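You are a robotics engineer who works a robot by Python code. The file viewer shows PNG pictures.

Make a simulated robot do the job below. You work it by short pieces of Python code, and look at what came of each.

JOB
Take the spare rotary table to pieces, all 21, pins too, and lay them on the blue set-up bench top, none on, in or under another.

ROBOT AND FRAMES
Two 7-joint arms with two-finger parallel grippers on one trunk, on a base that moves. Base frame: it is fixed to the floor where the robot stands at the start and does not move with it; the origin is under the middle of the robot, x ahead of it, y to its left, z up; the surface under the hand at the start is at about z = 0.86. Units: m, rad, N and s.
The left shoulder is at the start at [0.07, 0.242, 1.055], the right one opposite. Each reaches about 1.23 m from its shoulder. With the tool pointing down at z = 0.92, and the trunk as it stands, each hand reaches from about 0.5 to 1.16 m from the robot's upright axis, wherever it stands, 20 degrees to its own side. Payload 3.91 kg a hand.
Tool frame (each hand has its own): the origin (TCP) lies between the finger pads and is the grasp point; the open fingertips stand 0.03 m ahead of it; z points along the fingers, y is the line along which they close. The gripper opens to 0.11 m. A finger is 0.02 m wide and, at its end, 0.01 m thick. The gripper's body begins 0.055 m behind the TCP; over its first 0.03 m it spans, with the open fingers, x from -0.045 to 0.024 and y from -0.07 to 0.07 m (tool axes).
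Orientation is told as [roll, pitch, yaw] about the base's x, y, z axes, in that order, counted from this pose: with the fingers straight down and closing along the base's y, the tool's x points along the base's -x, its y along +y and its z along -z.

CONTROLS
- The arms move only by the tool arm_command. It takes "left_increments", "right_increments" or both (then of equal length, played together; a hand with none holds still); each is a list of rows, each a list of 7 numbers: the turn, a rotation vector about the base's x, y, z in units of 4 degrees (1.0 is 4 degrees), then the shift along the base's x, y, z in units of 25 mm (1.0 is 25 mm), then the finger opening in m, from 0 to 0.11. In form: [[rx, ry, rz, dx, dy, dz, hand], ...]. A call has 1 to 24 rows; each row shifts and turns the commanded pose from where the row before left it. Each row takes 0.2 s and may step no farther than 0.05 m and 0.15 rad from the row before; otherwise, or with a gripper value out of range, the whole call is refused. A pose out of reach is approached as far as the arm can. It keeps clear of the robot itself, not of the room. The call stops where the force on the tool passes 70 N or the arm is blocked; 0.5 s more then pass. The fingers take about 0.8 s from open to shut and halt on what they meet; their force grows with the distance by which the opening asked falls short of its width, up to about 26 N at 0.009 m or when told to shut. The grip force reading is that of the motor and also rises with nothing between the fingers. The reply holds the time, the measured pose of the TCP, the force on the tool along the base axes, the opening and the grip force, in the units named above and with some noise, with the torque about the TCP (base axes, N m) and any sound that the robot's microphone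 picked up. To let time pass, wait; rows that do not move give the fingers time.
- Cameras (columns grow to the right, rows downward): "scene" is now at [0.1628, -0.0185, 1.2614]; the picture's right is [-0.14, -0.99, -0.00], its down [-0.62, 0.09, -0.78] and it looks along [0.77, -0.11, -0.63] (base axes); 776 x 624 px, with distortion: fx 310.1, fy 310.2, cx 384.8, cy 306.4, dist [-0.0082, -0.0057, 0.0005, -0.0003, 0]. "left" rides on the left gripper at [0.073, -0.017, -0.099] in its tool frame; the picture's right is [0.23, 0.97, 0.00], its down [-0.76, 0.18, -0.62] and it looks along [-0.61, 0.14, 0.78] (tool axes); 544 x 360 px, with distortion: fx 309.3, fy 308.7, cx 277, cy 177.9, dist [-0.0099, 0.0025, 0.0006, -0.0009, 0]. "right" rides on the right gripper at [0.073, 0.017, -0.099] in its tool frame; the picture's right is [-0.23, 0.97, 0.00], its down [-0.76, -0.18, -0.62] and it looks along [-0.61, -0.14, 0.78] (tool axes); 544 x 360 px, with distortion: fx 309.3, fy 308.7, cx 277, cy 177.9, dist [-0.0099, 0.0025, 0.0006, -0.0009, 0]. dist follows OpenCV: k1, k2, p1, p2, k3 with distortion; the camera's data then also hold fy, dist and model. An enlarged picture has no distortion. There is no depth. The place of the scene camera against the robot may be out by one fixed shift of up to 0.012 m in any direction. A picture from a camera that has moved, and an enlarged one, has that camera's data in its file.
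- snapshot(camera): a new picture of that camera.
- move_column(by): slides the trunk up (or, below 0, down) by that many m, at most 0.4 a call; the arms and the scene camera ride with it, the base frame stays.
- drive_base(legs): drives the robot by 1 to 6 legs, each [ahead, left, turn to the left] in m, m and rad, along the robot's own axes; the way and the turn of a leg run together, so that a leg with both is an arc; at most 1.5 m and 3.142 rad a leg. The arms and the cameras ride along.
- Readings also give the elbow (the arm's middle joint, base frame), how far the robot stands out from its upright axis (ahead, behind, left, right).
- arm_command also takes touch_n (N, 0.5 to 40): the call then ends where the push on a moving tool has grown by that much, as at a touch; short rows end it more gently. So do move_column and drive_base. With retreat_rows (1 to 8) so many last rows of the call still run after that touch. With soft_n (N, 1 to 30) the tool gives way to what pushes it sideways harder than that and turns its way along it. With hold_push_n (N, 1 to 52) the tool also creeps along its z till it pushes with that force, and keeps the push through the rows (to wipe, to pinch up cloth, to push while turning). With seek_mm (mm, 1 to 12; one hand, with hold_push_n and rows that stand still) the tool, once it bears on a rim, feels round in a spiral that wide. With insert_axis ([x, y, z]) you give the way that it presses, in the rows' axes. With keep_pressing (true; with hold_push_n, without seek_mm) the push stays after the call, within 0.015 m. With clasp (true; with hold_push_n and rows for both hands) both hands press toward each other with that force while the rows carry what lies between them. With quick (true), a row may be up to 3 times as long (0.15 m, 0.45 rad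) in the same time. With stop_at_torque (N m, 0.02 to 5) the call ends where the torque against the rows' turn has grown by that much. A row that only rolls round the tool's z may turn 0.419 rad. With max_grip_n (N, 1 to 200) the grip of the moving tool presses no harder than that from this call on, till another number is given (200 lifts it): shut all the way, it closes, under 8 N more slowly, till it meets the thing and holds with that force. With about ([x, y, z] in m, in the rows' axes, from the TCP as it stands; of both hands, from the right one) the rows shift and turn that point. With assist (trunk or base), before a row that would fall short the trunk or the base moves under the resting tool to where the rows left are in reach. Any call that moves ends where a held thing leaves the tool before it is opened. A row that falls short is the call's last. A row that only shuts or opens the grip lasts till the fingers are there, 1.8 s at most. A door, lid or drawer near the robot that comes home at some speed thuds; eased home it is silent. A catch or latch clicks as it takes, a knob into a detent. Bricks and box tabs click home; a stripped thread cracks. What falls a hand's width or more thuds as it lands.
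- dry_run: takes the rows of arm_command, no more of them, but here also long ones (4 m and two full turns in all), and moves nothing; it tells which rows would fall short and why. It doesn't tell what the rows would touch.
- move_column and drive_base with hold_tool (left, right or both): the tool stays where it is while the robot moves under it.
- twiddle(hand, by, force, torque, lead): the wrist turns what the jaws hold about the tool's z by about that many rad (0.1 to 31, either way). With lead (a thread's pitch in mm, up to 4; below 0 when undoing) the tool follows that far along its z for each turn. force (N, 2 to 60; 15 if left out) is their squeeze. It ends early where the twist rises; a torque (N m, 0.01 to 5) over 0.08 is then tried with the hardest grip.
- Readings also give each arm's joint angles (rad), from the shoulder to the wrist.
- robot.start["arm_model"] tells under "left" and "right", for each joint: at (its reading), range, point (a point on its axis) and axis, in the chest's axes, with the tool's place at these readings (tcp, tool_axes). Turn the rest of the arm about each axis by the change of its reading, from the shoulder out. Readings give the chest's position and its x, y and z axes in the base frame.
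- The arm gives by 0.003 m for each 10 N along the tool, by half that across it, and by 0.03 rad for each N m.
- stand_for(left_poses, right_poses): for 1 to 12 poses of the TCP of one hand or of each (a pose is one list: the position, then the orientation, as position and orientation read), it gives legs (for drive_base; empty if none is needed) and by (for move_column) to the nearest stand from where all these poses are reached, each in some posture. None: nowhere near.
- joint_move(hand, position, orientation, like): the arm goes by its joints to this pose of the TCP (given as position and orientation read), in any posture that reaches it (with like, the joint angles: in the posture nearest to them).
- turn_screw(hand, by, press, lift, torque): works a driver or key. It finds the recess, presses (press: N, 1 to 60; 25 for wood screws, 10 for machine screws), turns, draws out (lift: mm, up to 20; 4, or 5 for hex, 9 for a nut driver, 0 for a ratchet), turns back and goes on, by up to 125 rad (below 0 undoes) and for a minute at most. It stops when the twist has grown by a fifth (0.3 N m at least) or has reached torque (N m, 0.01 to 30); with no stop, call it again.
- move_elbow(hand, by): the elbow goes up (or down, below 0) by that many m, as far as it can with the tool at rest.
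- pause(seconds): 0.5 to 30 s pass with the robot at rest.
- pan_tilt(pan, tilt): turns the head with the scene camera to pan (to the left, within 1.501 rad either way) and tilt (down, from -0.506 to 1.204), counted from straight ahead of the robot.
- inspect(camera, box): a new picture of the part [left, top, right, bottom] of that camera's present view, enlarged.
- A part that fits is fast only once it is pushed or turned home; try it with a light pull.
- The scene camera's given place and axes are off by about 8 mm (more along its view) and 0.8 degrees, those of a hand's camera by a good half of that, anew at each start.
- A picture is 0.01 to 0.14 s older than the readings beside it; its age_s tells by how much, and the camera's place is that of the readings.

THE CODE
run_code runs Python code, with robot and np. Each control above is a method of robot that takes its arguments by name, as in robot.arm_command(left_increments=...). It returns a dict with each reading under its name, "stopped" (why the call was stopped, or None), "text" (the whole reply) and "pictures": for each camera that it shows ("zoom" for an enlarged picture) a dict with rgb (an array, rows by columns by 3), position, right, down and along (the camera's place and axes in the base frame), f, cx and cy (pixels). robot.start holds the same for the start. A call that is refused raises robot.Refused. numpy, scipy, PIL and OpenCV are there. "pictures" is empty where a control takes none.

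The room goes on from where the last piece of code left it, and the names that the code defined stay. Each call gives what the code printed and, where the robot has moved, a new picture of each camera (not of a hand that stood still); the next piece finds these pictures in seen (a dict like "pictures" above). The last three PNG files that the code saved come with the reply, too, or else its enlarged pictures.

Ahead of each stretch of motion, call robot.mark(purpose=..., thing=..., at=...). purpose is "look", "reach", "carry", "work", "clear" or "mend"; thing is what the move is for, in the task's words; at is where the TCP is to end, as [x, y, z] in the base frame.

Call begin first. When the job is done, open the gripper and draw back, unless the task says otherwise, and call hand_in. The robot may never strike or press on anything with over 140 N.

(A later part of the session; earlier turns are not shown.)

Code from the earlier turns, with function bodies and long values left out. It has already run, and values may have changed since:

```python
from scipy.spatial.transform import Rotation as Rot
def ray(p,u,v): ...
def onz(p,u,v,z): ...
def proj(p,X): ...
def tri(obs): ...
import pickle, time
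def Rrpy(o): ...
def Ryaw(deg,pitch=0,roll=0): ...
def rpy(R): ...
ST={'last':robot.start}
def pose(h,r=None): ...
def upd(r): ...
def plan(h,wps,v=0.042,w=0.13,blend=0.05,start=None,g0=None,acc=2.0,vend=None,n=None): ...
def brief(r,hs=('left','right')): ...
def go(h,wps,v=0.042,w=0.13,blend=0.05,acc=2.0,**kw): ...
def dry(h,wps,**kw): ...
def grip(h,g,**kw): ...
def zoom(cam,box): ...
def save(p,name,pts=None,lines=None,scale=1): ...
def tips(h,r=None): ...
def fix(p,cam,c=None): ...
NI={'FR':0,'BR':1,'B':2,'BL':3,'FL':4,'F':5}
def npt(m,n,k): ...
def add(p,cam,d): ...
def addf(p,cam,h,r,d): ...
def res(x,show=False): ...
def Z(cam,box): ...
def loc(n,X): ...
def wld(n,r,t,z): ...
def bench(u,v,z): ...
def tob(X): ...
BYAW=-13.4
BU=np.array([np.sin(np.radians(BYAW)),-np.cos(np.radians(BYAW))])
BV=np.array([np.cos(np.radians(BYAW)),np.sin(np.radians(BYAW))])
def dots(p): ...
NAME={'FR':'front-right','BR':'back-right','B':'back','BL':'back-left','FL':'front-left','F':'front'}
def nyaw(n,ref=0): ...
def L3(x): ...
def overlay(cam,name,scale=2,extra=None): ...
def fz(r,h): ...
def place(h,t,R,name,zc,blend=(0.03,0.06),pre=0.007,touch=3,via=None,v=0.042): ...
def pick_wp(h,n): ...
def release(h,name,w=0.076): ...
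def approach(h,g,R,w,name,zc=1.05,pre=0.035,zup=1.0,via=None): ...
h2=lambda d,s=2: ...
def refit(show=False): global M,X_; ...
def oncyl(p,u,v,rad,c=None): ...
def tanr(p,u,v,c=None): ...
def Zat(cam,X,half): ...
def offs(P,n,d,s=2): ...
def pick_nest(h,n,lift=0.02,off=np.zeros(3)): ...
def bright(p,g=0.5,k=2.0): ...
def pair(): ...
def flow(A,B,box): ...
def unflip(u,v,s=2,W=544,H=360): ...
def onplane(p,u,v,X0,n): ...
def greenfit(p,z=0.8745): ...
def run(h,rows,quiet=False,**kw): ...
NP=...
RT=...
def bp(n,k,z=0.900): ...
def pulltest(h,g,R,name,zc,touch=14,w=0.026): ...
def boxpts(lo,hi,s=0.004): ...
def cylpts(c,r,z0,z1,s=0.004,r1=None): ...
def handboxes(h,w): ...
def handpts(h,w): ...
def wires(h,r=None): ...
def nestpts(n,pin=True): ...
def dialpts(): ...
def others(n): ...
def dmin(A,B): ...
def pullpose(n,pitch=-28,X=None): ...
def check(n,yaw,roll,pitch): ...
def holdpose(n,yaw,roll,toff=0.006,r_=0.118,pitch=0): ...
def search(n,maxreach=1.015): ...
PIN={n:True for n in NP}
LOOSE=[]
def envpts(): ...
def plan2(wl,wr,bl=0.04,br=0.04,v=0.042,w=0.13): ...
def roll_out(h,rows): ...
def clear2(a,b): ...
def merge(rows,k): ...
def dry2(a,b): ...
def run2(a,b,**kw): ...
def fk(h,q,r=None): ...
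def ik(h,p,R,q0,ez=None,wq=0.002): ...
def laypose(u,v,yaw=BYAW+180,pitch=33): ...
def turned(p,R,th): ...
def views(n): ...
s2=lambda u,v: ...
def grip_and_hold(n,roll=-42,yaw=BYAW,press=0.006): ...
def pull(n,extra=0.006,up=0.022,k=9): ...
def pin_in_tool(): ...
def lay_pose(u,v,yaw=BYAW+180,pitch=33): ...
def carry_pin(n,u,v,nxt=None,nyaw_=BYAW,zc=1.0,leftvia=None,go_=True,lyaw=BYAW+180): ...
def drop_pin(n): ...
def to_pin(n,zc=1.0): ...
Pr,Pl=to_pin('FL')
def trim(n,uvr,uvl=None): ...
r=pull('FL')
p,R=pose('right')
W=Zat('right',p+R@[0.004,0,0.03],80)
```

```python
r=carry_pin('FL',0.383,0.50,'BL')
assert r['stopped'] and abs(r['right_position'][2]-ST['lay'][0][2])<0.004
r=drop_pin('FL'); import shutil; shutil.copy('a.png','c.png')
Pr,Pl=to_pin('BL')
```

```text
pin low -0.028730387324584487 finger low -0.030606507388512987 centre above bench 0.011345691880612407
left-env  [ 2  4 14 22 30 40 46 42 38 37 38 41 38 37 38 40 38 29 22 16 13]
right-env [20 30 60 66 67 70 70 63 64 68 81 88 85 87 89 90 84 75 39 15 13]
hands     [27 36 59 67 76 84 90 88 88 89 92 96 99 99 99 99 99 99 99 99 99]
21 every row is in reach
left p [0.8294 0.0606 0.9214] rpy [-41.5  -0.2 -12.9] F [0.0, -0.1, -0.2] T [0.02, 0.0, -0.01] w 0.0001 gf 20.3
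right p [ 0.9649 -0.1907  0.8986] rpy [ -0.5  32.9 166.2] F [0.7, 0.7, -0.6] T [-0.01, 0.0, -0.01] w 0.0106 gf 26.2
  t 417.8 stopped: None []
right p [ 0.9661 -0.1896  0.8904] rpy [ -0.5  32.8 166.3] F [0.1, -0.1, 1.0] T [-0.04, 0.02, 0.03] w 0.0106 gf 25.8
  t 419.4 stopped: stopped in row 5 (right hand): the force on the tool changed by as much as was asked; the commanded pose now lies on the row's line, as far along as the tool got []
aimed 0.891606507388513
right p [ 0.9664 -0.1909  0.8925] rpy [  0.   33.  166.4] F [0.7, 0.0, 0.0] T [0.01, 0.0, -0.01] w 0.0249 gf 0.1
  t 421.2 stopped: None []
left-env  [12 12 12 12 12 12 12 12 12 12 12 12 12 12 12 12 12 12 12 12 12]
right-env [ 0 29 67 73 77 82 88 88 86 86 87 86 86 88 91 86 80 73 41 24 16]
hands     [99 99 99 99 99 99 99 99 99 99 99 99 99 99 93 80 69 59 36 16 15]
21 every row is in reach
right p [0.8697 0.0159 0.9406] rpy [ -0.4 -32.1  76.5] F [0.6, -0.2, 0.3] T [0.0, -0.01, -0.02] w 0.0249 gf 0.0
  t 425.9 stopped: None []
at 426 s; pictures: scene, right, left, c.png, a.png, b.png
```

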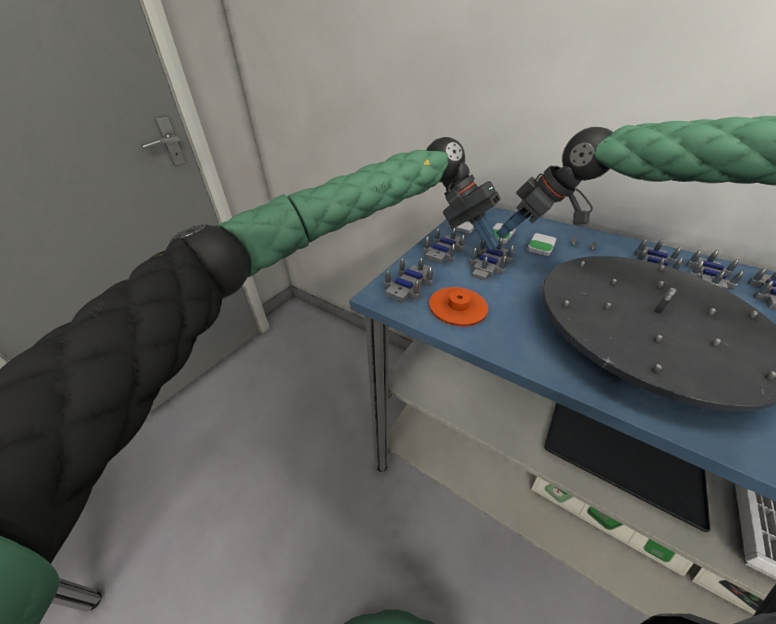

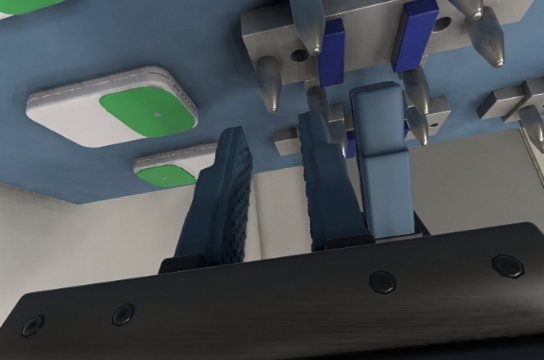

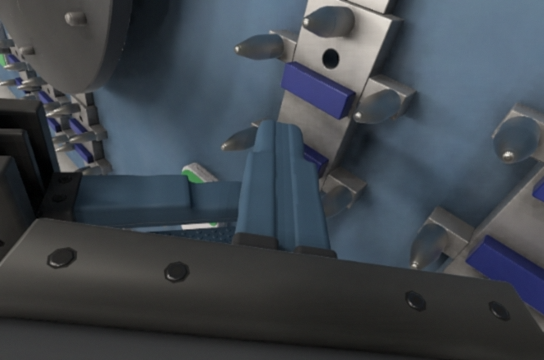

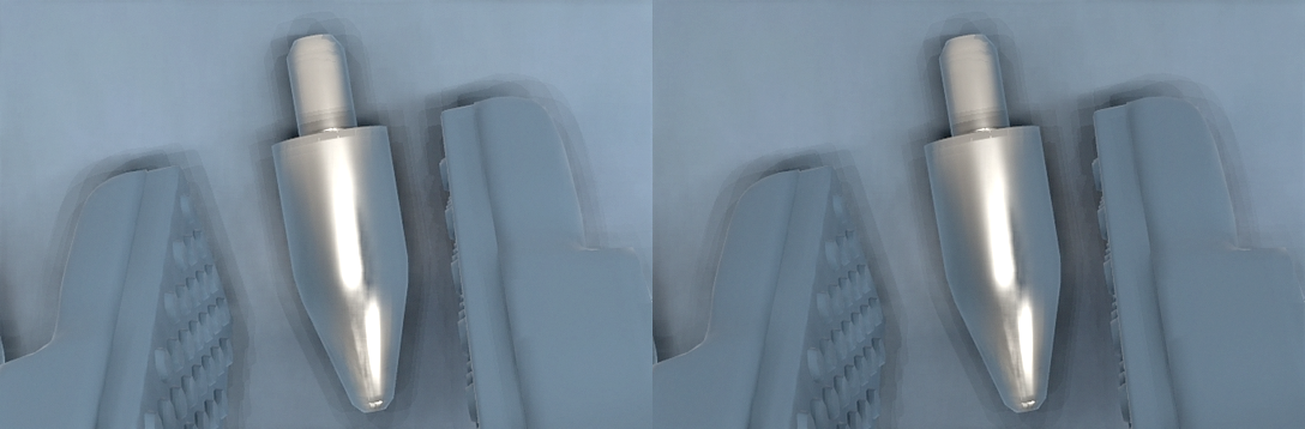

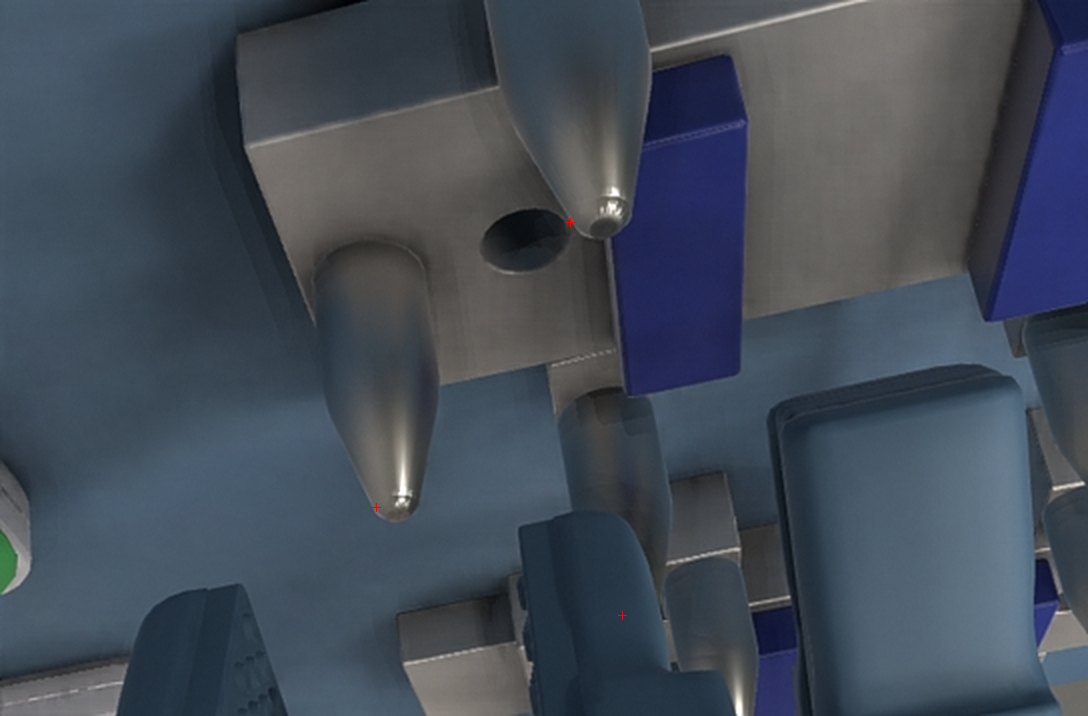

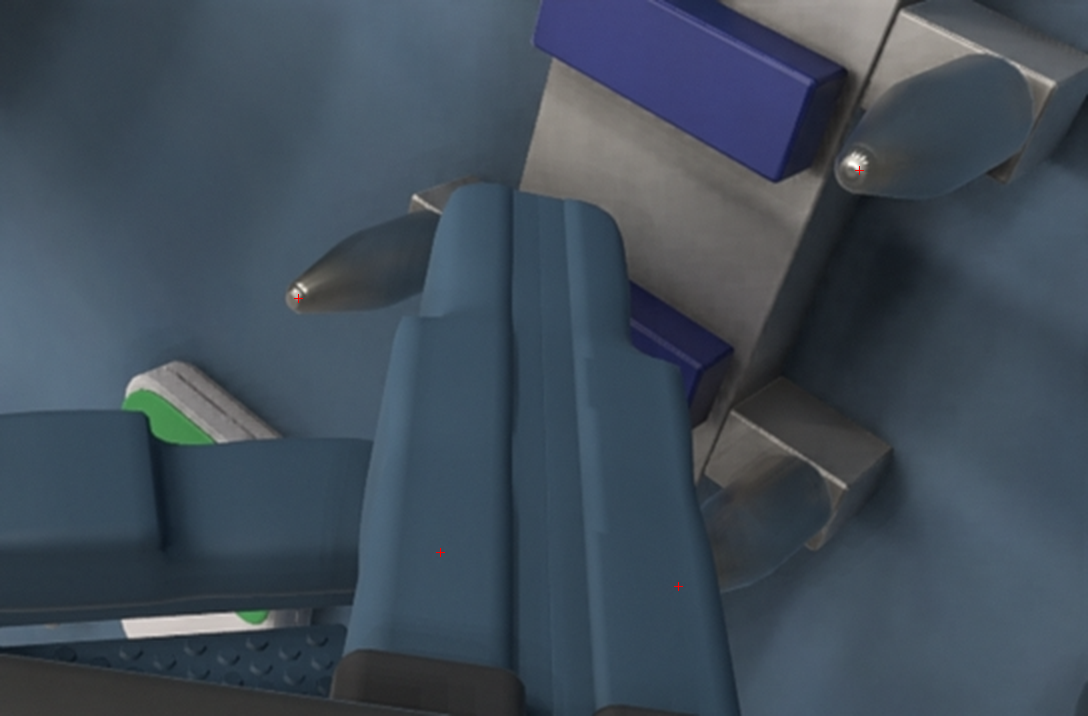

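```python
def trimv(n,uvr):
    X0=bp(n,'O',0.9008); X=onplane(Pr,*s2(*uvr),X0,np.r_[BU,0]); d=((X-X0)[:2]@BV)*BV; print(X-X0,d); assert np.linalg.norm(X-X0)<0.007
    NP[n]=(NP[n][0]+d,NP[n][1])
trimv('BL',(397,509))
r=grip_and_hold('BL'); assert r['left_force'][2]>5
r=pull('BL')
p,R=pose('right'); W=Zat('right',p+R@[0.004,0,0.03],80); save(bright(W,0.7,1.4),'a.png',scale=1.5)
```

```text
[-0.0019  0.0005  0.0003] [-0.0019  0.0005]
left p [0.8279 0.059  0.9075] rpy [-41.8  -0.3 -13.6] F [-0.1, 0.1, -1.1] T [-0.01, -0.02, 0.02] w 0.0001 gf 20.3
right p [0.8683 0.0167 0.9057] rpy [  0.3 -31.8  76.8] F [-0.6, 0.0, 0.0] T [0.02, -0.01, 0.01] w 0.0215 gf 0.1
  t 427.3 stopped: None []
right p [0.8695 0.0179 0.9065] rpy [  0.4 -31.9  76.7] F [-1.2, 0.7, 0.2] T [0.04, -0.02, 0.01] w 0.0106 gf 26.1
  t 428.0 stopped: None []
left p [0.8272 0.06   0.9024] rpy [-42.3  -0.3 -13.6] F [0.2, -1.3, 16.2] T [-0.25, 0.1, 0.05] w 0.0001 gf 20.7
right p [0.8694 0.0178 0.9063] rpy [  0.2 -31.9  76.7] F [1.0, 1.0, -0.1] T [0.01, -0.05, -0.07] w 0.0106 gf 26.1
  t 429.3 stopped: None []
left p [0.8273 0.0602 0.9023] rpy [-42.6  -0.2 -13.6] F [0.3, 1.3, 27.4] T [-0.32, 0.13, 0.04] w 0.0001 gf 20.3
right p [0.8687 0.0179 0.9291] rpy [  0.3 -31.9  76.6] F [-0.5, -0.1, -0.5] T [-0.01, -0.06, -0.01] w 0.0106 gf 25.6
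  t 431.8 stopped: None ['heard: pop']
at 432 s; pictures: scene, right, left, a.png
```

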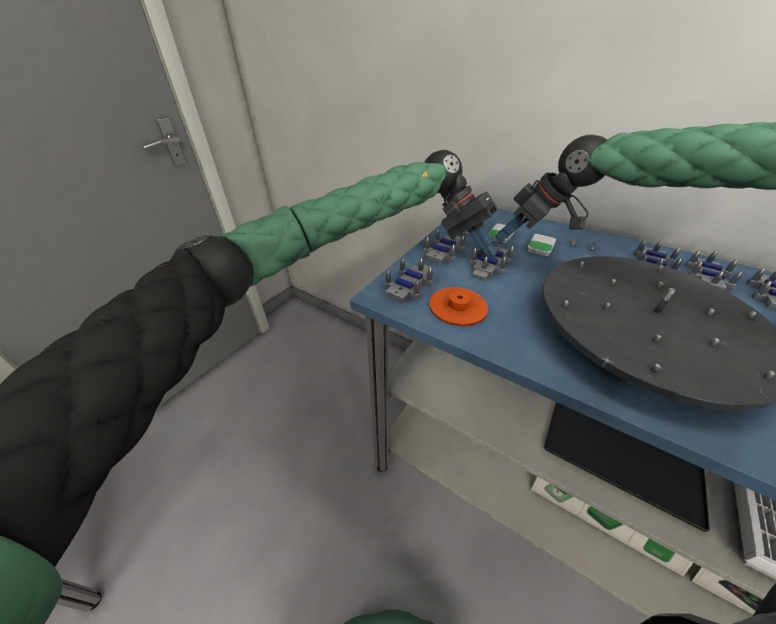

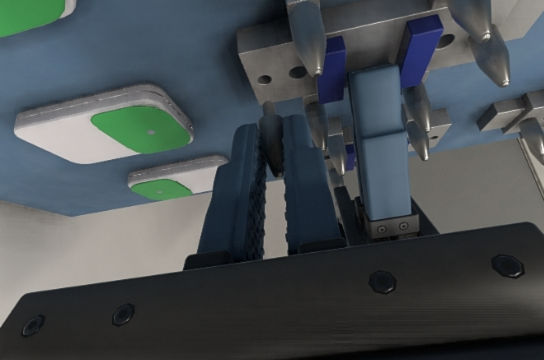

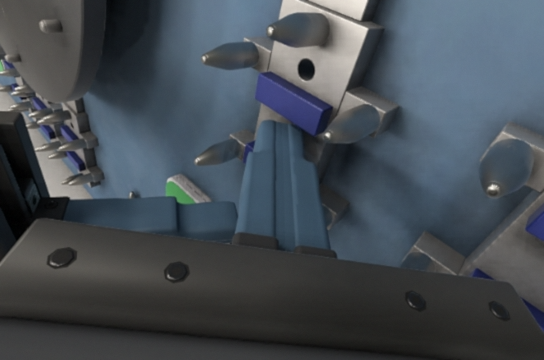

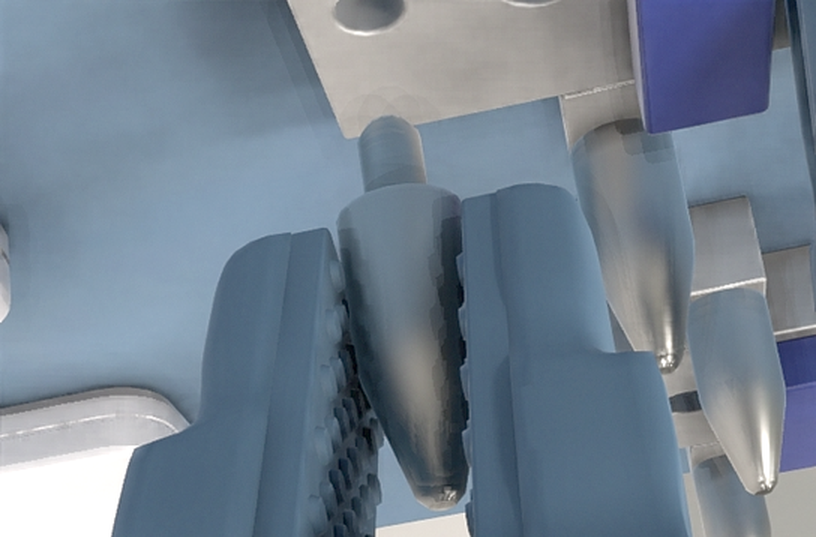

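```python
pl,_=pose('left')
r=carry_pin('BL',0.426,0.505,None,leftvia=[(np.r_[pl[:2]-BU*0.02,1.05],None,None)])
assert r['stopped'] and abs(r['right_position'][2]-ST['lay'][0][2])<0.004
r=drop_pin('BL')
print(r['left_joint angles'],r['left_elbow'],r['right_joint angles'],r['right_elbow'],r['robot x, y, heading'])
def rel(p,R,base):
    """pose as seen if the robot stood at base=(x,y,deg), mapped to its present stand"""
    x,y,h=ST['last']['robot x, y, heading']; Q=Rot.from_euler('z',h-np.radians(base[2])).as_matrix()
    return Q@(p-[base[0],base[1],0])+[x,y,0],Q@R
def unrel(X,base):
    x,y,h=ST['last']['robot x, y, heading']; Q=Rot.from_euler('z',h-np.radians(base[2])).as_matrix(); return Q.T@(X-[x,y,0])+[base[0],base[1],0]
qr=np.array(r['right_joint angles']); ql=np.array(r['left_joint angles'])
for base in ((0.07,-0.02,0),(0.03,-0.14,0),(0.04,-0.2,3)):
    print(base,'gap to bench edge',-tob(base[:2])[1])
    for k in ('B','BR','FR'):
        q0=qr.copy(); q0[6]+=1.2; q0[4]+=0.9
        q,e,el=ik('right',*rel(*pullpose(k,-32),base),q0); print('  R',k,np.round(q,2),round(e,4),np.round(unrel(el,base),2))
    q,e,el=ik('right',*rel(*laypose(0.82,0.3),base),qr); print('  R lay',np.round(q,2),round(e,4),np.round(unrel(el,base),2))
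    for k in ('B','BR','FR'):
        q,e,el=ik('left',*rel(*holdpose(k,BYAW,-42),base),ql); print('  L',k,np.round(q,2),round(e,4),np.round(unrel(el,base),2))
```

```text
pin low -0.03175842051694193 finger low -0.030606507388512987 centre above bench 0.009510045054398453
left-env  [ 1  3  9 16 22 28 34 41 46 52 58 64 71 78 85 92 99 99 99 99 99]
right-env [22 32 64 76 84 92 90 88 88 89 88 88 90 92 89 86 80 72 40 16 14]
hands     [28 40 58 72 87 99 99 99 99 99 99 99 99 99 99 99 99 99 99 99 99]
21 every row is in reach
left p [0.8312 0.0783 1.0528] rpy [-41.8   0.1 -13.6] F [0.9, -0.2, -0.4] T [0.0, 0.03, 0.03] w 0.0001 gf 20.5
right p [ 0.9595 -0.2343  0.8996] rpy [ -0.3  32.9 166.6] F [-0.7, 0.8, -0.6] T [0.0, 0.0, 0.0] w 0.0106 gf 26.7
  t 436.5 stopped: None []
right p [ 0.9616 -0.2343  0.8904] rpy [ -0.3  32.9 166.6] F [-0.1, -0.9, 1.8] T [0.0, 0.01, -0.03] w 0.0106 gf 25.6
  t 438.1 stopped: stopped in row 5 (right hand): the force on the tool changed by as much as was asked; the commanded pose now lies on the row's line, as far along as the tool got []
aimed 0.8927584205169419
right p [ 0.9607 -0.235   0.8925] rpy [  0.1  32.9 166.7] F [0.1, -0.1, 0.9] T [-0.01, 0.0, 0.02] w 0.0244 gf 0.0
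  t 439.7 stopped: None []
[1.569, -0.016, -1.251, 1.145, -1.056, 1.522, -2.651] [0.4428, 0.4615, 1.0635] [-0.681, 1.815, 0.553, 1.883, 1.133, -1.189, -1.808] [0.5266, -0.583, 1.1518] [-0.0008, -0.0049, 0.492]
(0.07, -0.02, 0) gap to bench edge 0.42821073558067374
  R B [-1.15  2.35  0.91  1.4   2.45 -0.97 -1.1 ] 0.0 [ 0.52 -0.62  1.2 ]
  R BR [-1.15  2.24  0.91  1.36  2.43 -1.07 -1.21] 0.0 [ 0.48 -0.67  1.18]
  R FR [-0.93  1.95  0.76  1.64  2.31 -1.1  -1.19] 0.0 [ 0.34 -0.75  1.17]
  R lay [-0.66  1.45  0.72  2.27  1.09 -1.3  -2.26] 0.0 [ 0.14 -0.8   1.  ]
  L B [ 1.44  0.07 -1.35  1.1  -1.24  1.19 -2.44] 0.0 [0.68 0.22 0.99]
  L BR [ 1.46 -0.12 -1.38  0.93 -1.24  1.16 -2.44] 0.0 [0.67 0.12 1.  ]
  L FR [ 1.48 -0.3  -1.4   0.77 -1.25  1.12 -2.42] 0.0 [0.65 0.03 1.01]
(0.03, -0.14, 0) gap to bench edge 0.43931202228975075
  R B [-1.15  2.56  0.85  1.32  2.57 -0.89 -1.07] 0.0 [ 0.54 -0.65  1.22]
  R BR [-1.15  2.42  0.87  1.33  2.52 -0.97 -1.14] 0.0 [ 0.5  -0.72  1.2 ]
  R FR [-1.02  2.11  0.84  1.67  2.32 -0.97 -1.04] 0.0 [ 0.37 -0.83  1.19]
  R lay [-0.67  1.83  0.58  2.31  1.08 -1.14 -1.84] 0.0 [ 0.23 -0.9   1.16]
  L B [ 1.43  0.21 -1.32  1.13 -1.2   1.27 -2.55] 0.0 [0.64 0.18 0.99]
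  L BR [ 1.44  0.06 -1.34  1.03 -1.22  1.22 -2.5 ] 0.0 [0.64 0.1  0.99]
  L FR [ 1.46 -0.09 -1.37  0.96 -1.25  1.16 -2.44] 0.0 [0.64 0.02 1.  ]
(0.04, -0.2, 3) gap to bench edge 0.41567938929800735
  R B [-1.15  2.53  0.89  1.41  2.46 -0.84 -0.93] 0.0 [ 0.57 -0.7   1.22]
  R BR [-1.15  2.37  0.92  1.43  2.41 -0.92 -1.  ] 0.0 [ 0.53 -0.77  1.2 ]
  R FR [-0.97  2.08  0.81  1.77  2.26 -0.91 -0.92] 0.0 [ 0.4  -0.88  1.19]
  R lay [-0.68  1.86  0.59  2.39  1.05 -1.21 -1.7 ] 0.0 [ 0.29 -0.94  1.17]
  L B [ 1.42  0.24 -1.31  1.18 -1.19  1.29 -2.57] 0.0 [0.62 0.17 0.98]
  L BR [ 1.43  0.1  -1.34  1.11 -1.22  1.24 -2.51] 0.0 [0.64 0.09 0.99]
  L FR [ 1.45 -0.04 -1.37  1.07 -1.25  1.17 -2.42] 0.0 [0.64 0.02 0.99]
at 440 s; pictures: scene, right, left, a.png
```

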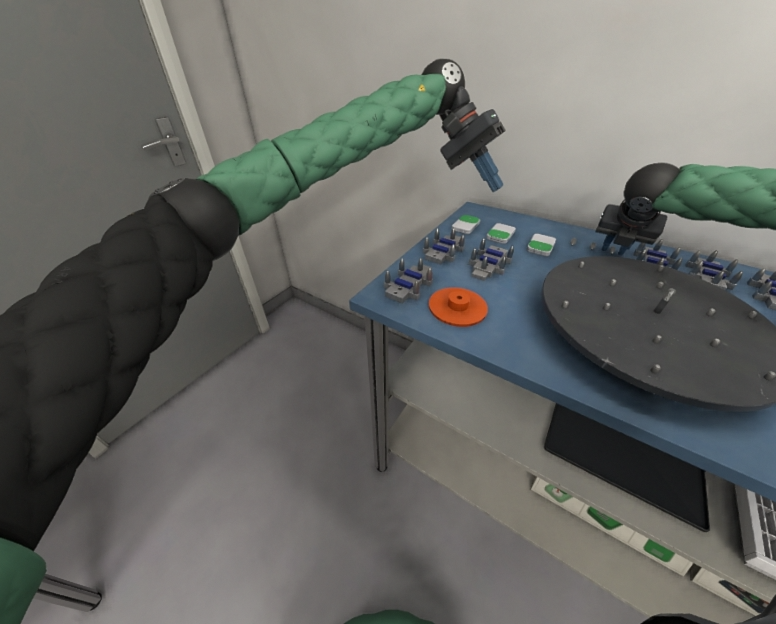

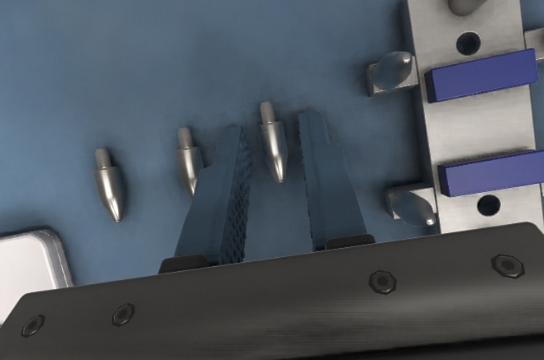

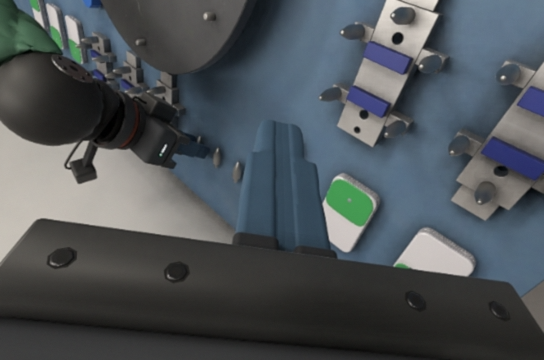

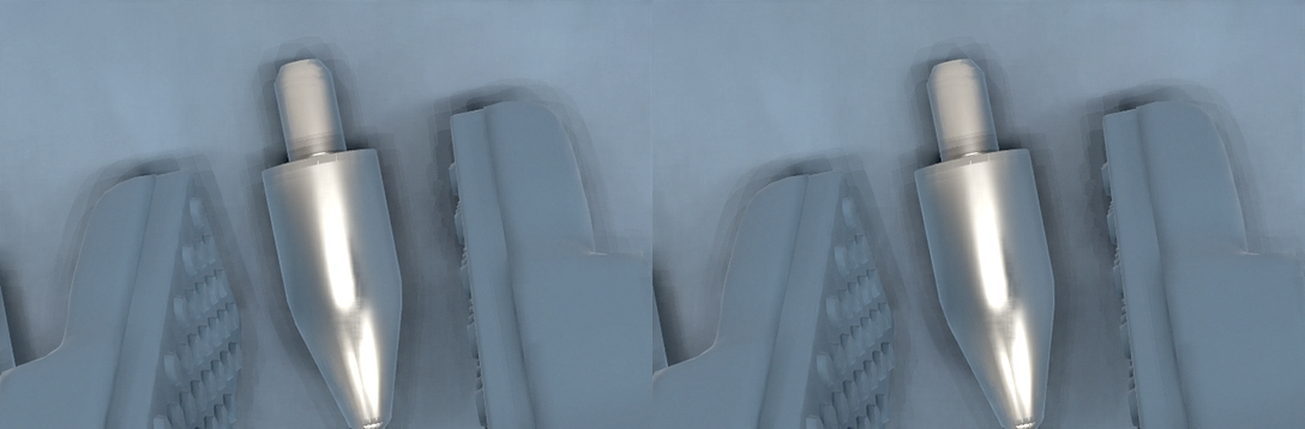

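```python
pr,Rr=pose('right')
wr=[(np.r_[pr[:2],0.98],None,None),(np.r_[pr[:2]-BV*0.04-BU*0.02,1.03],Ryaw(104.8,-32),0.024)]
b=plan('right',wr,blend=0.03); o=clear2(None,b); assert dry2(None,b) and o[2].min()>20
robot.mark(purpose='reach',thing='end pin of the front-right nest',at=L3(pullpose('FR',-32)[0]))
r=run('right',b)
r=upd(robot.drive_base(legs=[[0.058,-0.051,-0.492]])); print(r['text'])
Sc=overlay('scene','a.png',extra=[bp(n,k) for n in NP for k in RT]+[wld(n,r_,0,0.922) for n in NI for r_ in (0.0835,0.1523)],scale=1.8)
```

```text
left-env  [99 99 99 99 99 99 99 99 99 99 99 99 99 99 99 99]
right-env [ 0 30 58 61 64 68 73 77 81 86 91 95 96 97 99 99]
hands     [99 99 99 99 99 99 99 99 99 99 99 99 99 99 99 99]
16 every row is in reach
right p [ 0.9258 -0.2048  1.0301] rpy [  0.2 -32.  104.8] F [0.2, 0.0, -0.4] T [0.02, 0.02, -0.01] w 0.0244 gf 0.1
  t 443.5 stopped: None []
time_s: 445.9
left_position: [0.833, -0.3713, 1.0509]
left_orientation: [-0.728, -0.002, -0.744]
left_force: [0.0, -0.1, -0.2]
left_wrist_torque: [0.0, 0.03, -0.04]
left_gripper_width: 0.0001
left_grip_force: 20.8
left_joint angles: [1.569, -0.016, -1.25, 1.147, -1.056, 1.522, -2.649]
left_elbow: [0.6816, 0.1552, 1.0629]
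right_position: [0.7776, -0.6644, 1.0302]
right_orientation: [0.001, -0.559, 1.323]
right_force: [0.9, 0.7, -0.2]
right_wrist_torque: [-0.03, 0.03, -0.01]
right_gripper_width: 0.0244
right_grip_force: 0.0
right_joint angles: [-0.661, 1.82, 0.745, 1.578, 2.276, -1.408, -1.19]
right_elbow: [0.2446, -0.799, 1.1643]
trunk travel left (down, up): [-0.5, 0.44]
robot x, y, heading: [0.0675, -0.0336, -0.015]
stands out: [0.924, 0.27, 0.31, 0.845]
chest position: [0.0771, -0.042, 1.0544]
chest axes: [[0.9998, -0.0154, -0.0095], [0.0155, 0.9999, 0.0059], [0.0095, -0.006, 0.9999]]
head pan, tilt: [-0.14, 0.672]
at 446 s; pictures: scene, right, left, a.png
```

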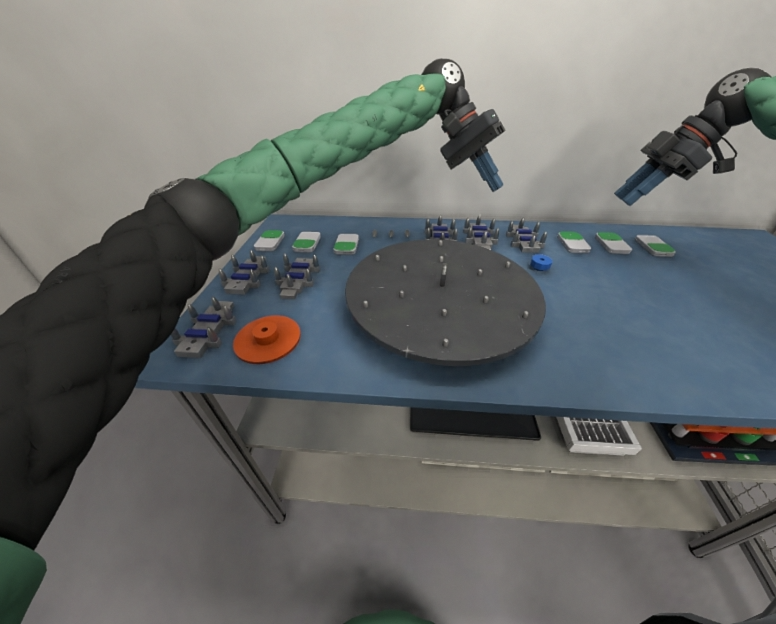

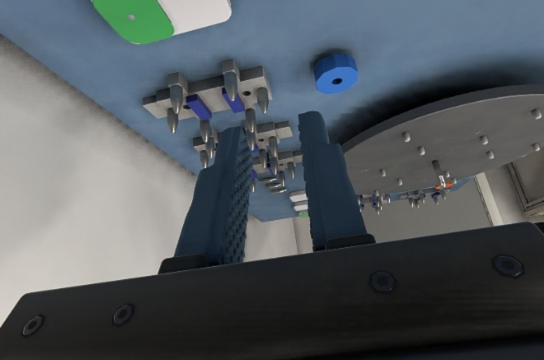

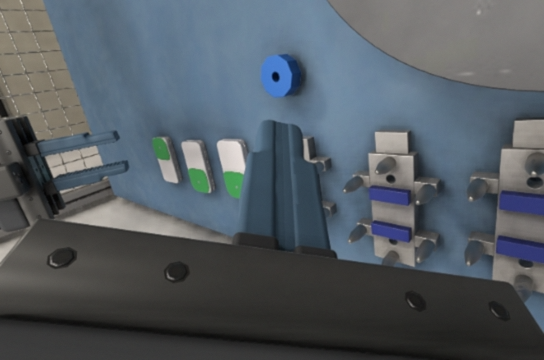

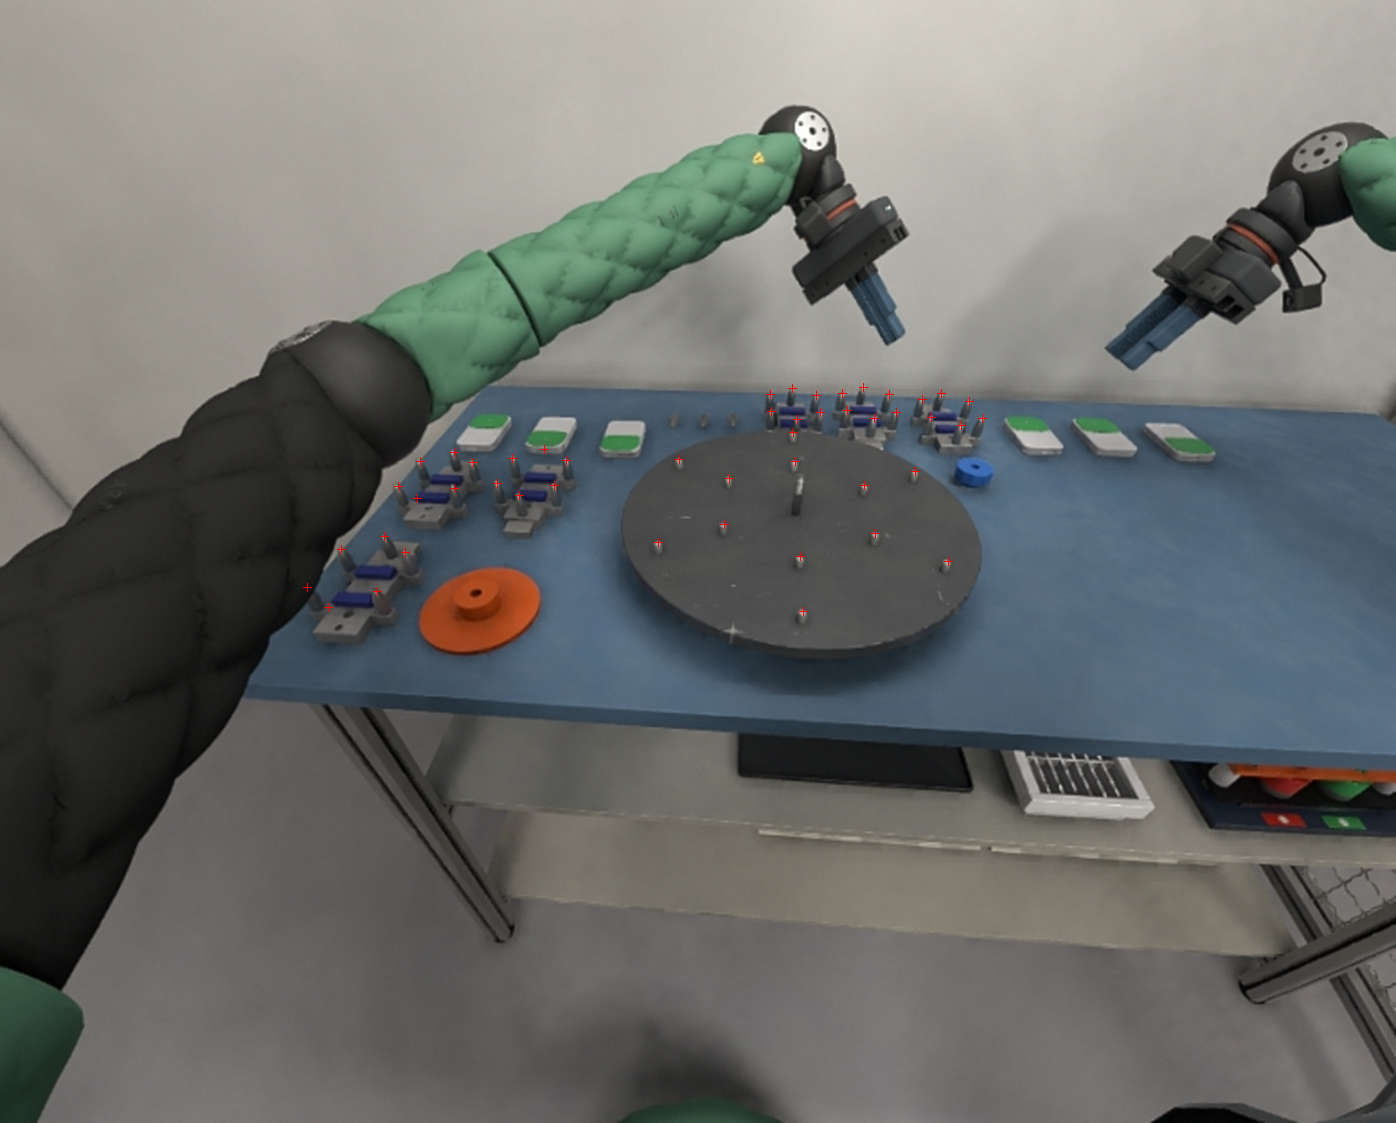

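```python
print(pose('left'),pose('right'))
print(NP,PIN,LOOSE)
```

```text
(array([ 0.833 , -0.3713,  1.0509]), array([[-0.7358,  0.5065, -0.4495],
       [ 0.6772,  0.5484, -0.4906],
       [-0.002 , -0.6654, -0.7465]])) (array([ 0.7776, -0.6644,  1.0302]), array([[-0.2079, -0.9696,  0.1291],
       [-0.8219,  0.2448,  0.5144],
       [-0.5303,  0.0008, -0.8478]]))
{'BL': (array([0.8217, 0.0422]), -13.3), 'FL': (array([0.8373, 0.154 ]), 166.4), 'F': (array([0.6728, 0.1965]), np.float64(166.4209002553995)), 'FR': (array([ 0.892 , -0.5305]), 166.6), 'BR': (array([ 0.9289, -0.4239]), -13.6), 'B': (array([ 0.9443, -0.3185]), -13.4)} {'BL': False, 'FL': False, 'F': False, 'FR': True, 'BR': True, 'B': True} [array([ 0.9903, -0.1521,  0.8713]), array([ 0.9809, -0.193 ,  0.8705]), array([ 0.9765, -0.2377,  0.8705])]
at 446 s; pictures: none, as the robot has not moved
```

```python
pa,Ra=holdpose('FR',BYAW,-42); pb,Rb=pullpose('FR',-32)
print(pa,pb,tob(pa),tob(pb))
wl=[(np.r_[pa[:2],0.985],Ra,0.0),(pa+[0,0,0.02],None,0.0)]
wr=[(pb+np.r_[BU*0.04,0.09],Rb,0.024),(pb+[0,0,0.035]+np.r_[BU,0]*0.004,None,None)]
a,b=plan2(wl,wr); o=clear2(a,b); ok=dry2(a,b)
P=robot.snapshot(camera='scene')['pictures']['scene']
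save(P,'s.png',scale=1.5) if True else None
```

```text
[ 0.8954 -0.5118  0.9027] [ 0.8389 -0.5307  0.9064] [0.7119 0.4887] [0.7434 0.4381]
left-env  [99 99 95 76 61 43 21 13]
right-env [99 99 99 79 56 34 22 16]
hands     [99 99 99 82 35 18 15 14]
8 every row is in reach
at 446 s; pictures: scene, s.png
```

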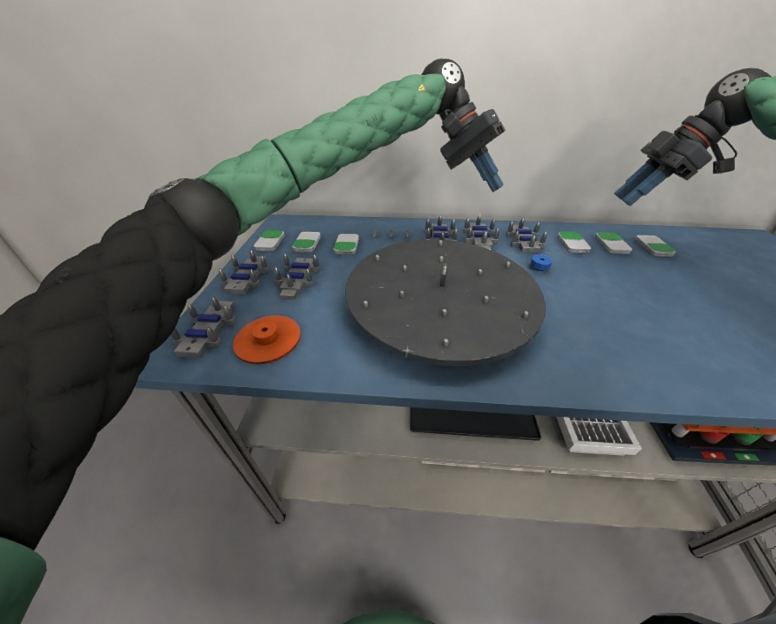

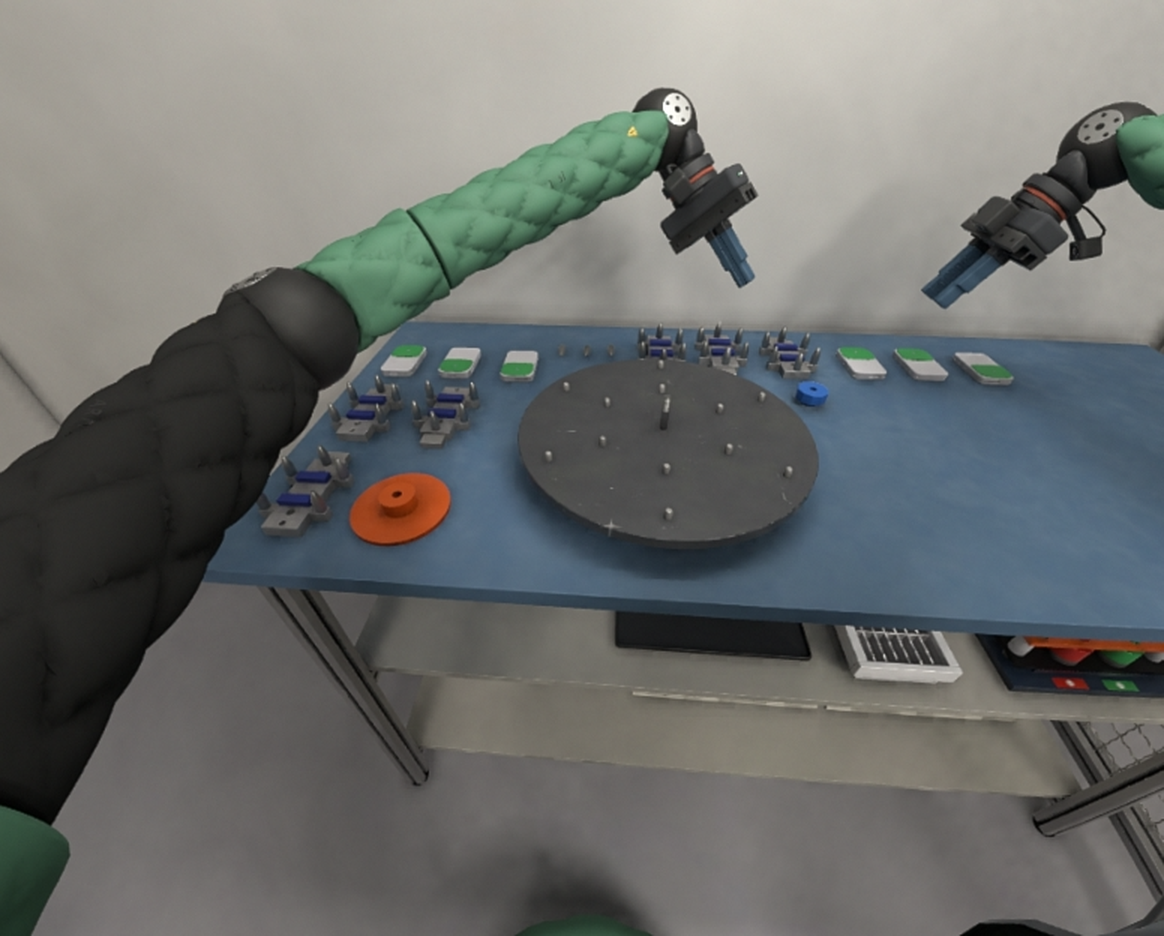

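```python
robot.mark(purpose='reach',thing='%s nest, to hold it down'%NAME['FR'],at=L3(pa))
r=upd(robot.move_elbow(hand='left',by=0.07))
print(r['text'])
a,b=plan2(wl,wr); o=clear2(a,b); ok=dry2(a,b)
```

```text
time_s: 447.1
left_position: [0.8334, -0.3711, 1.051]
left_orientation: [-0.73, 0.001, -0.743]
left_force: [0.0, 0.5, 0.0]
left_wrist_torque: [-0.02, 0.0, 0.0]
left_gripper_width: 0.0001
left_grip_force: 20.2
left_joint angles: [1.733, 0.014, -1.52, 1.145, -0.778, 1.382, -2.758]
left_elbow: [0.6754, 0.167, 1.1389]
right_position: [0.7781, -0.6642, 1.0303]
right_orientation: [0.0, -0.559, 1.323]
right_force: [0.1, -0.1, -0.1]
right_wrist_torque: [0.02, 0.02, 0.0]
right_gripper_width: 0.0244
right_grip_force: 0.0
right_joint angles: [-0.66, 1.822, 0.745, 1.576, 2.278, -1.412, -1.19]
right_elbow: [0.2471, -0.7968, 1.1617]
trunk travel left (down, up): [-0.5, 0.44]
robot x, y, heading: [0.0675, -0.0335, -0.015]
stands out: [0.926, 0.27, 0.308, 0.845]
chest position: [0.0796, -0.041, 1.0512]
chest axes: [[0.9998, -0.0151, -0.0096], [0.0151, 0.9999, 0.0059], [0.0095, -0.006, 0.9999]]
head pan, tilt: [-0.14, 0.672]
left-env  [99 99 96 77 61 43 21 13]
right-env [99 99 99 78 56 34 22 16]
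hands     [99 99 99 82 35 18 15 14]
8 every row is in reach
at 447 s; pictures: scene
```

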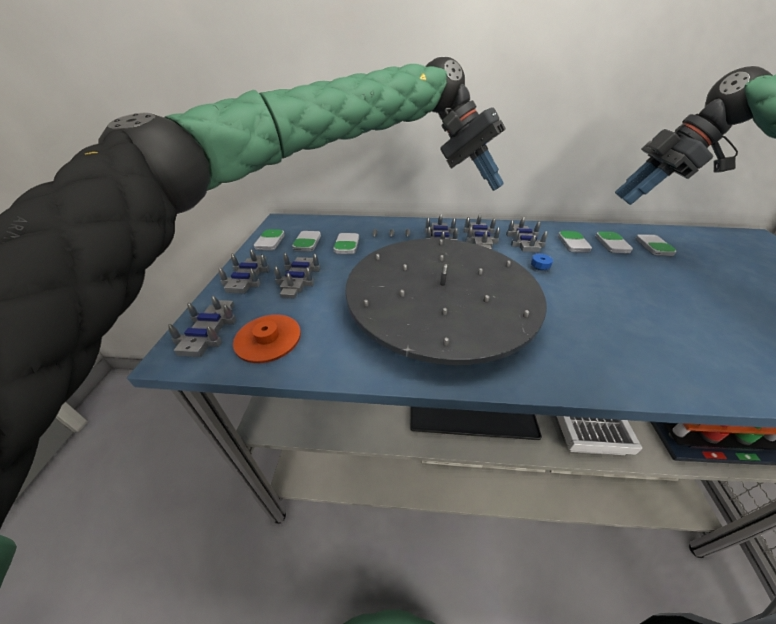

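```python
robot.mark(purpose='reach',thing='end pin of the %s nest'%NAME['FR'],at=L3(pb))
r=run2(a,b); print(r['left_elbow'],r['left_joint angles'],r['right_joint angles'])
Pr,Pl=views('FR')
```

```text
left p [ 0.8928 -0.5107  0.925 ] rpy [-41.8  -0.1 -13.6] F [0.0, 0.6, 0.1] T [0.0, 0.01, 0.0] w 0.0001 gf 20.7
right p [ 0.838  -0.5344  0.9391] rpy [  0.1 -32.1  76.3] F [0.0, 0.6, 0.0] T [-0.01, -0.04, 0.0] w 0.0244 gf 0.0
  t 449.2 stopped: None []
[0.6617, 0.0512, 1.0886] [1.648, -0.204, -1.662, 0.902, -0.92, 0.99, -2.436] [-0.852, 1.997, 0.731, 1.663, 2.339, -1.1, -1.145]
at 449 s; pictures: scene, right, left, a.png, b.png
```

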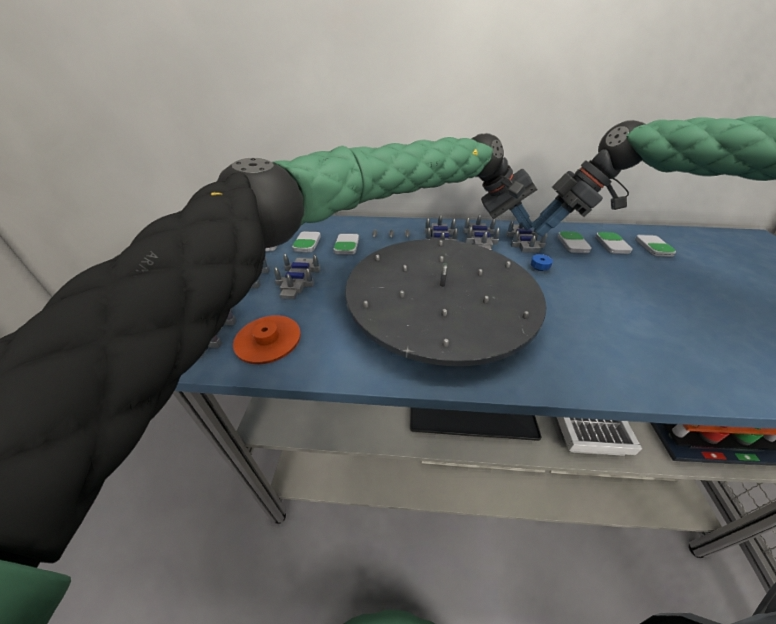

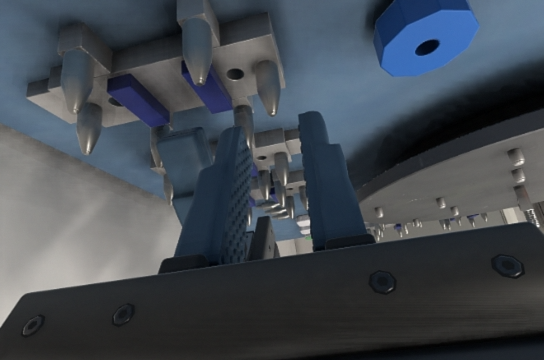

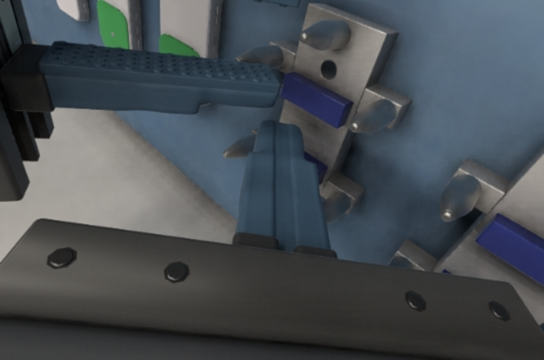

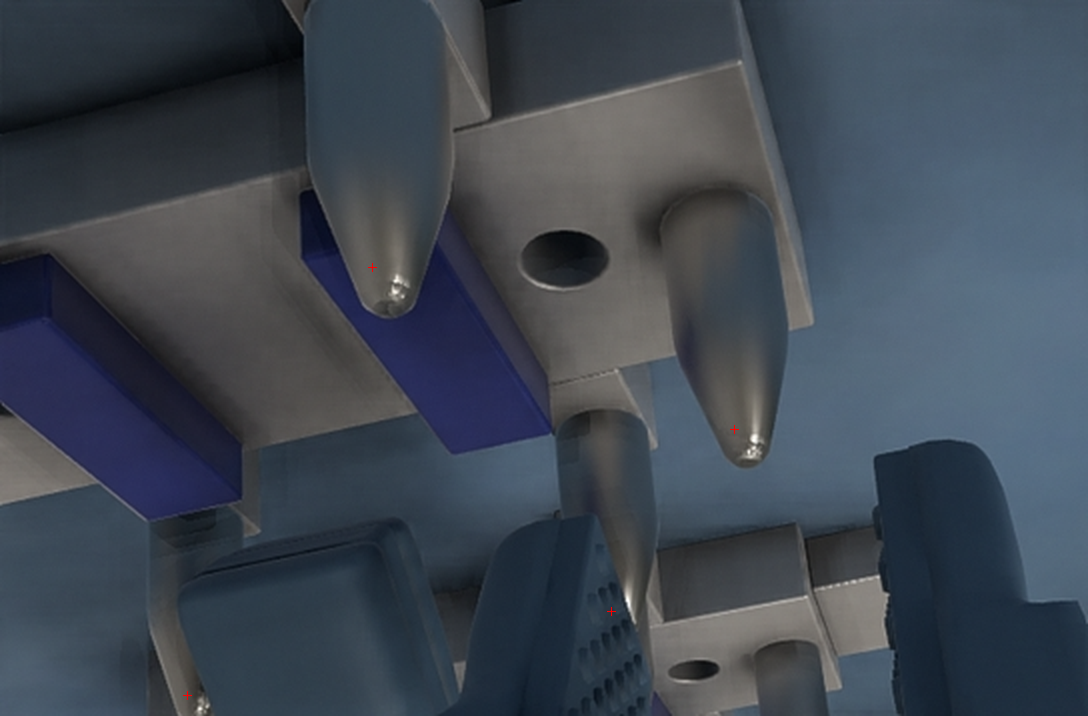

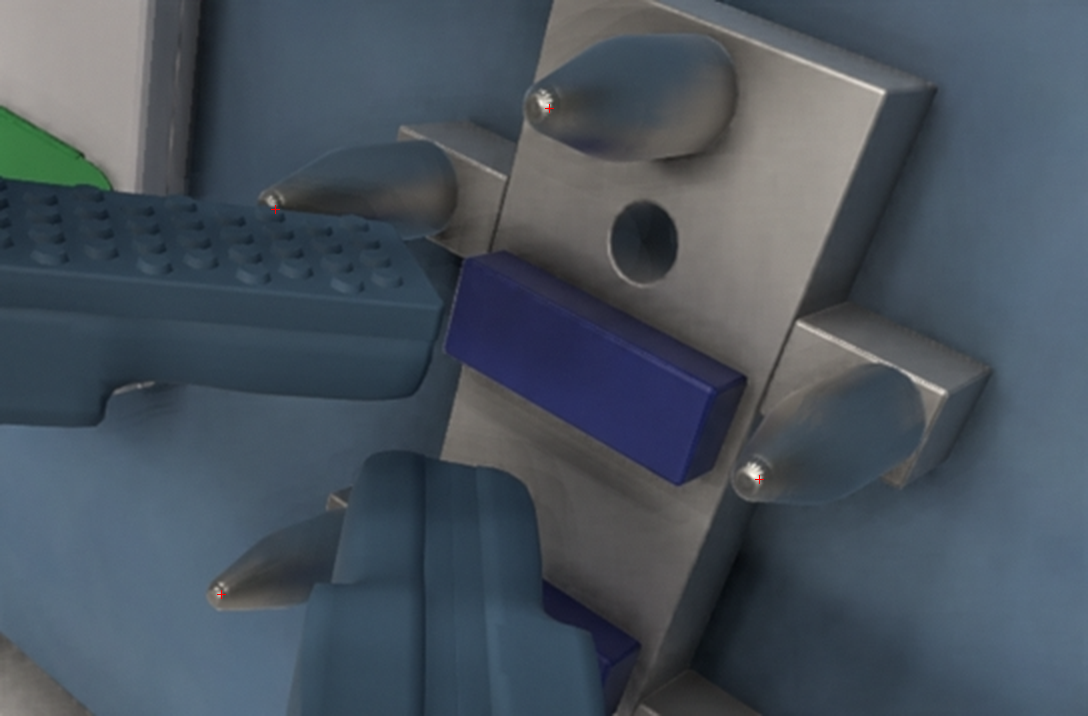

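```python
trim('FR',(748,455),(541,106))
r=grip_and_hold('FR')
```

```text
[ 0.8412 -0.5176  0.9032] [0.00014621264025655055, 0.00014621264025676742] [-0.0006  0.001 ]
left p [ 0.8974 -0.511   0.9055] rpy [-42.2   0.1 -13.6] F [-0.6, 0.6, 0.9] T [-0.01, 0.02, 0.03] w 0.0001 gf 20.2
right p [ 0.839  -0.53    0.9072] rpy [ -0.3 -31.7  77.1] F [-0.5, 1.0, 0.1] T [-0.01, 0.03, 0.02] w 0.0215 gf 0.1
  t 450.7 stopped: None []
right p [ 0.8386 -0.5301  0.908 ] rpy [ -0.3 -31.9  76.9] F [-1.0, -0.4, 0.1] T [0.01, 0.03, -0.01] w 0.0104 gf 26.2
  t 451.2 stopped: None []
left p [ 0.8969 -0.5116  0.9026] rpy [-42.6  -0.2 -13.6] F [-2.0, -1.1, 14.2] T [-0.21, 0.09, -0.03] w 0.0001 gf 20.1
right p [ 0.8386 -0.53    0.9079] rpy [ -0.3 -31.7  77.1] F [1.0, -2.5, 0.4] T [-0.06, 0.0, -0.06] w 0.0104 gf 26.0
  t 452.2 stopped: None []
at 452 s; pictures: scene, right, left
```

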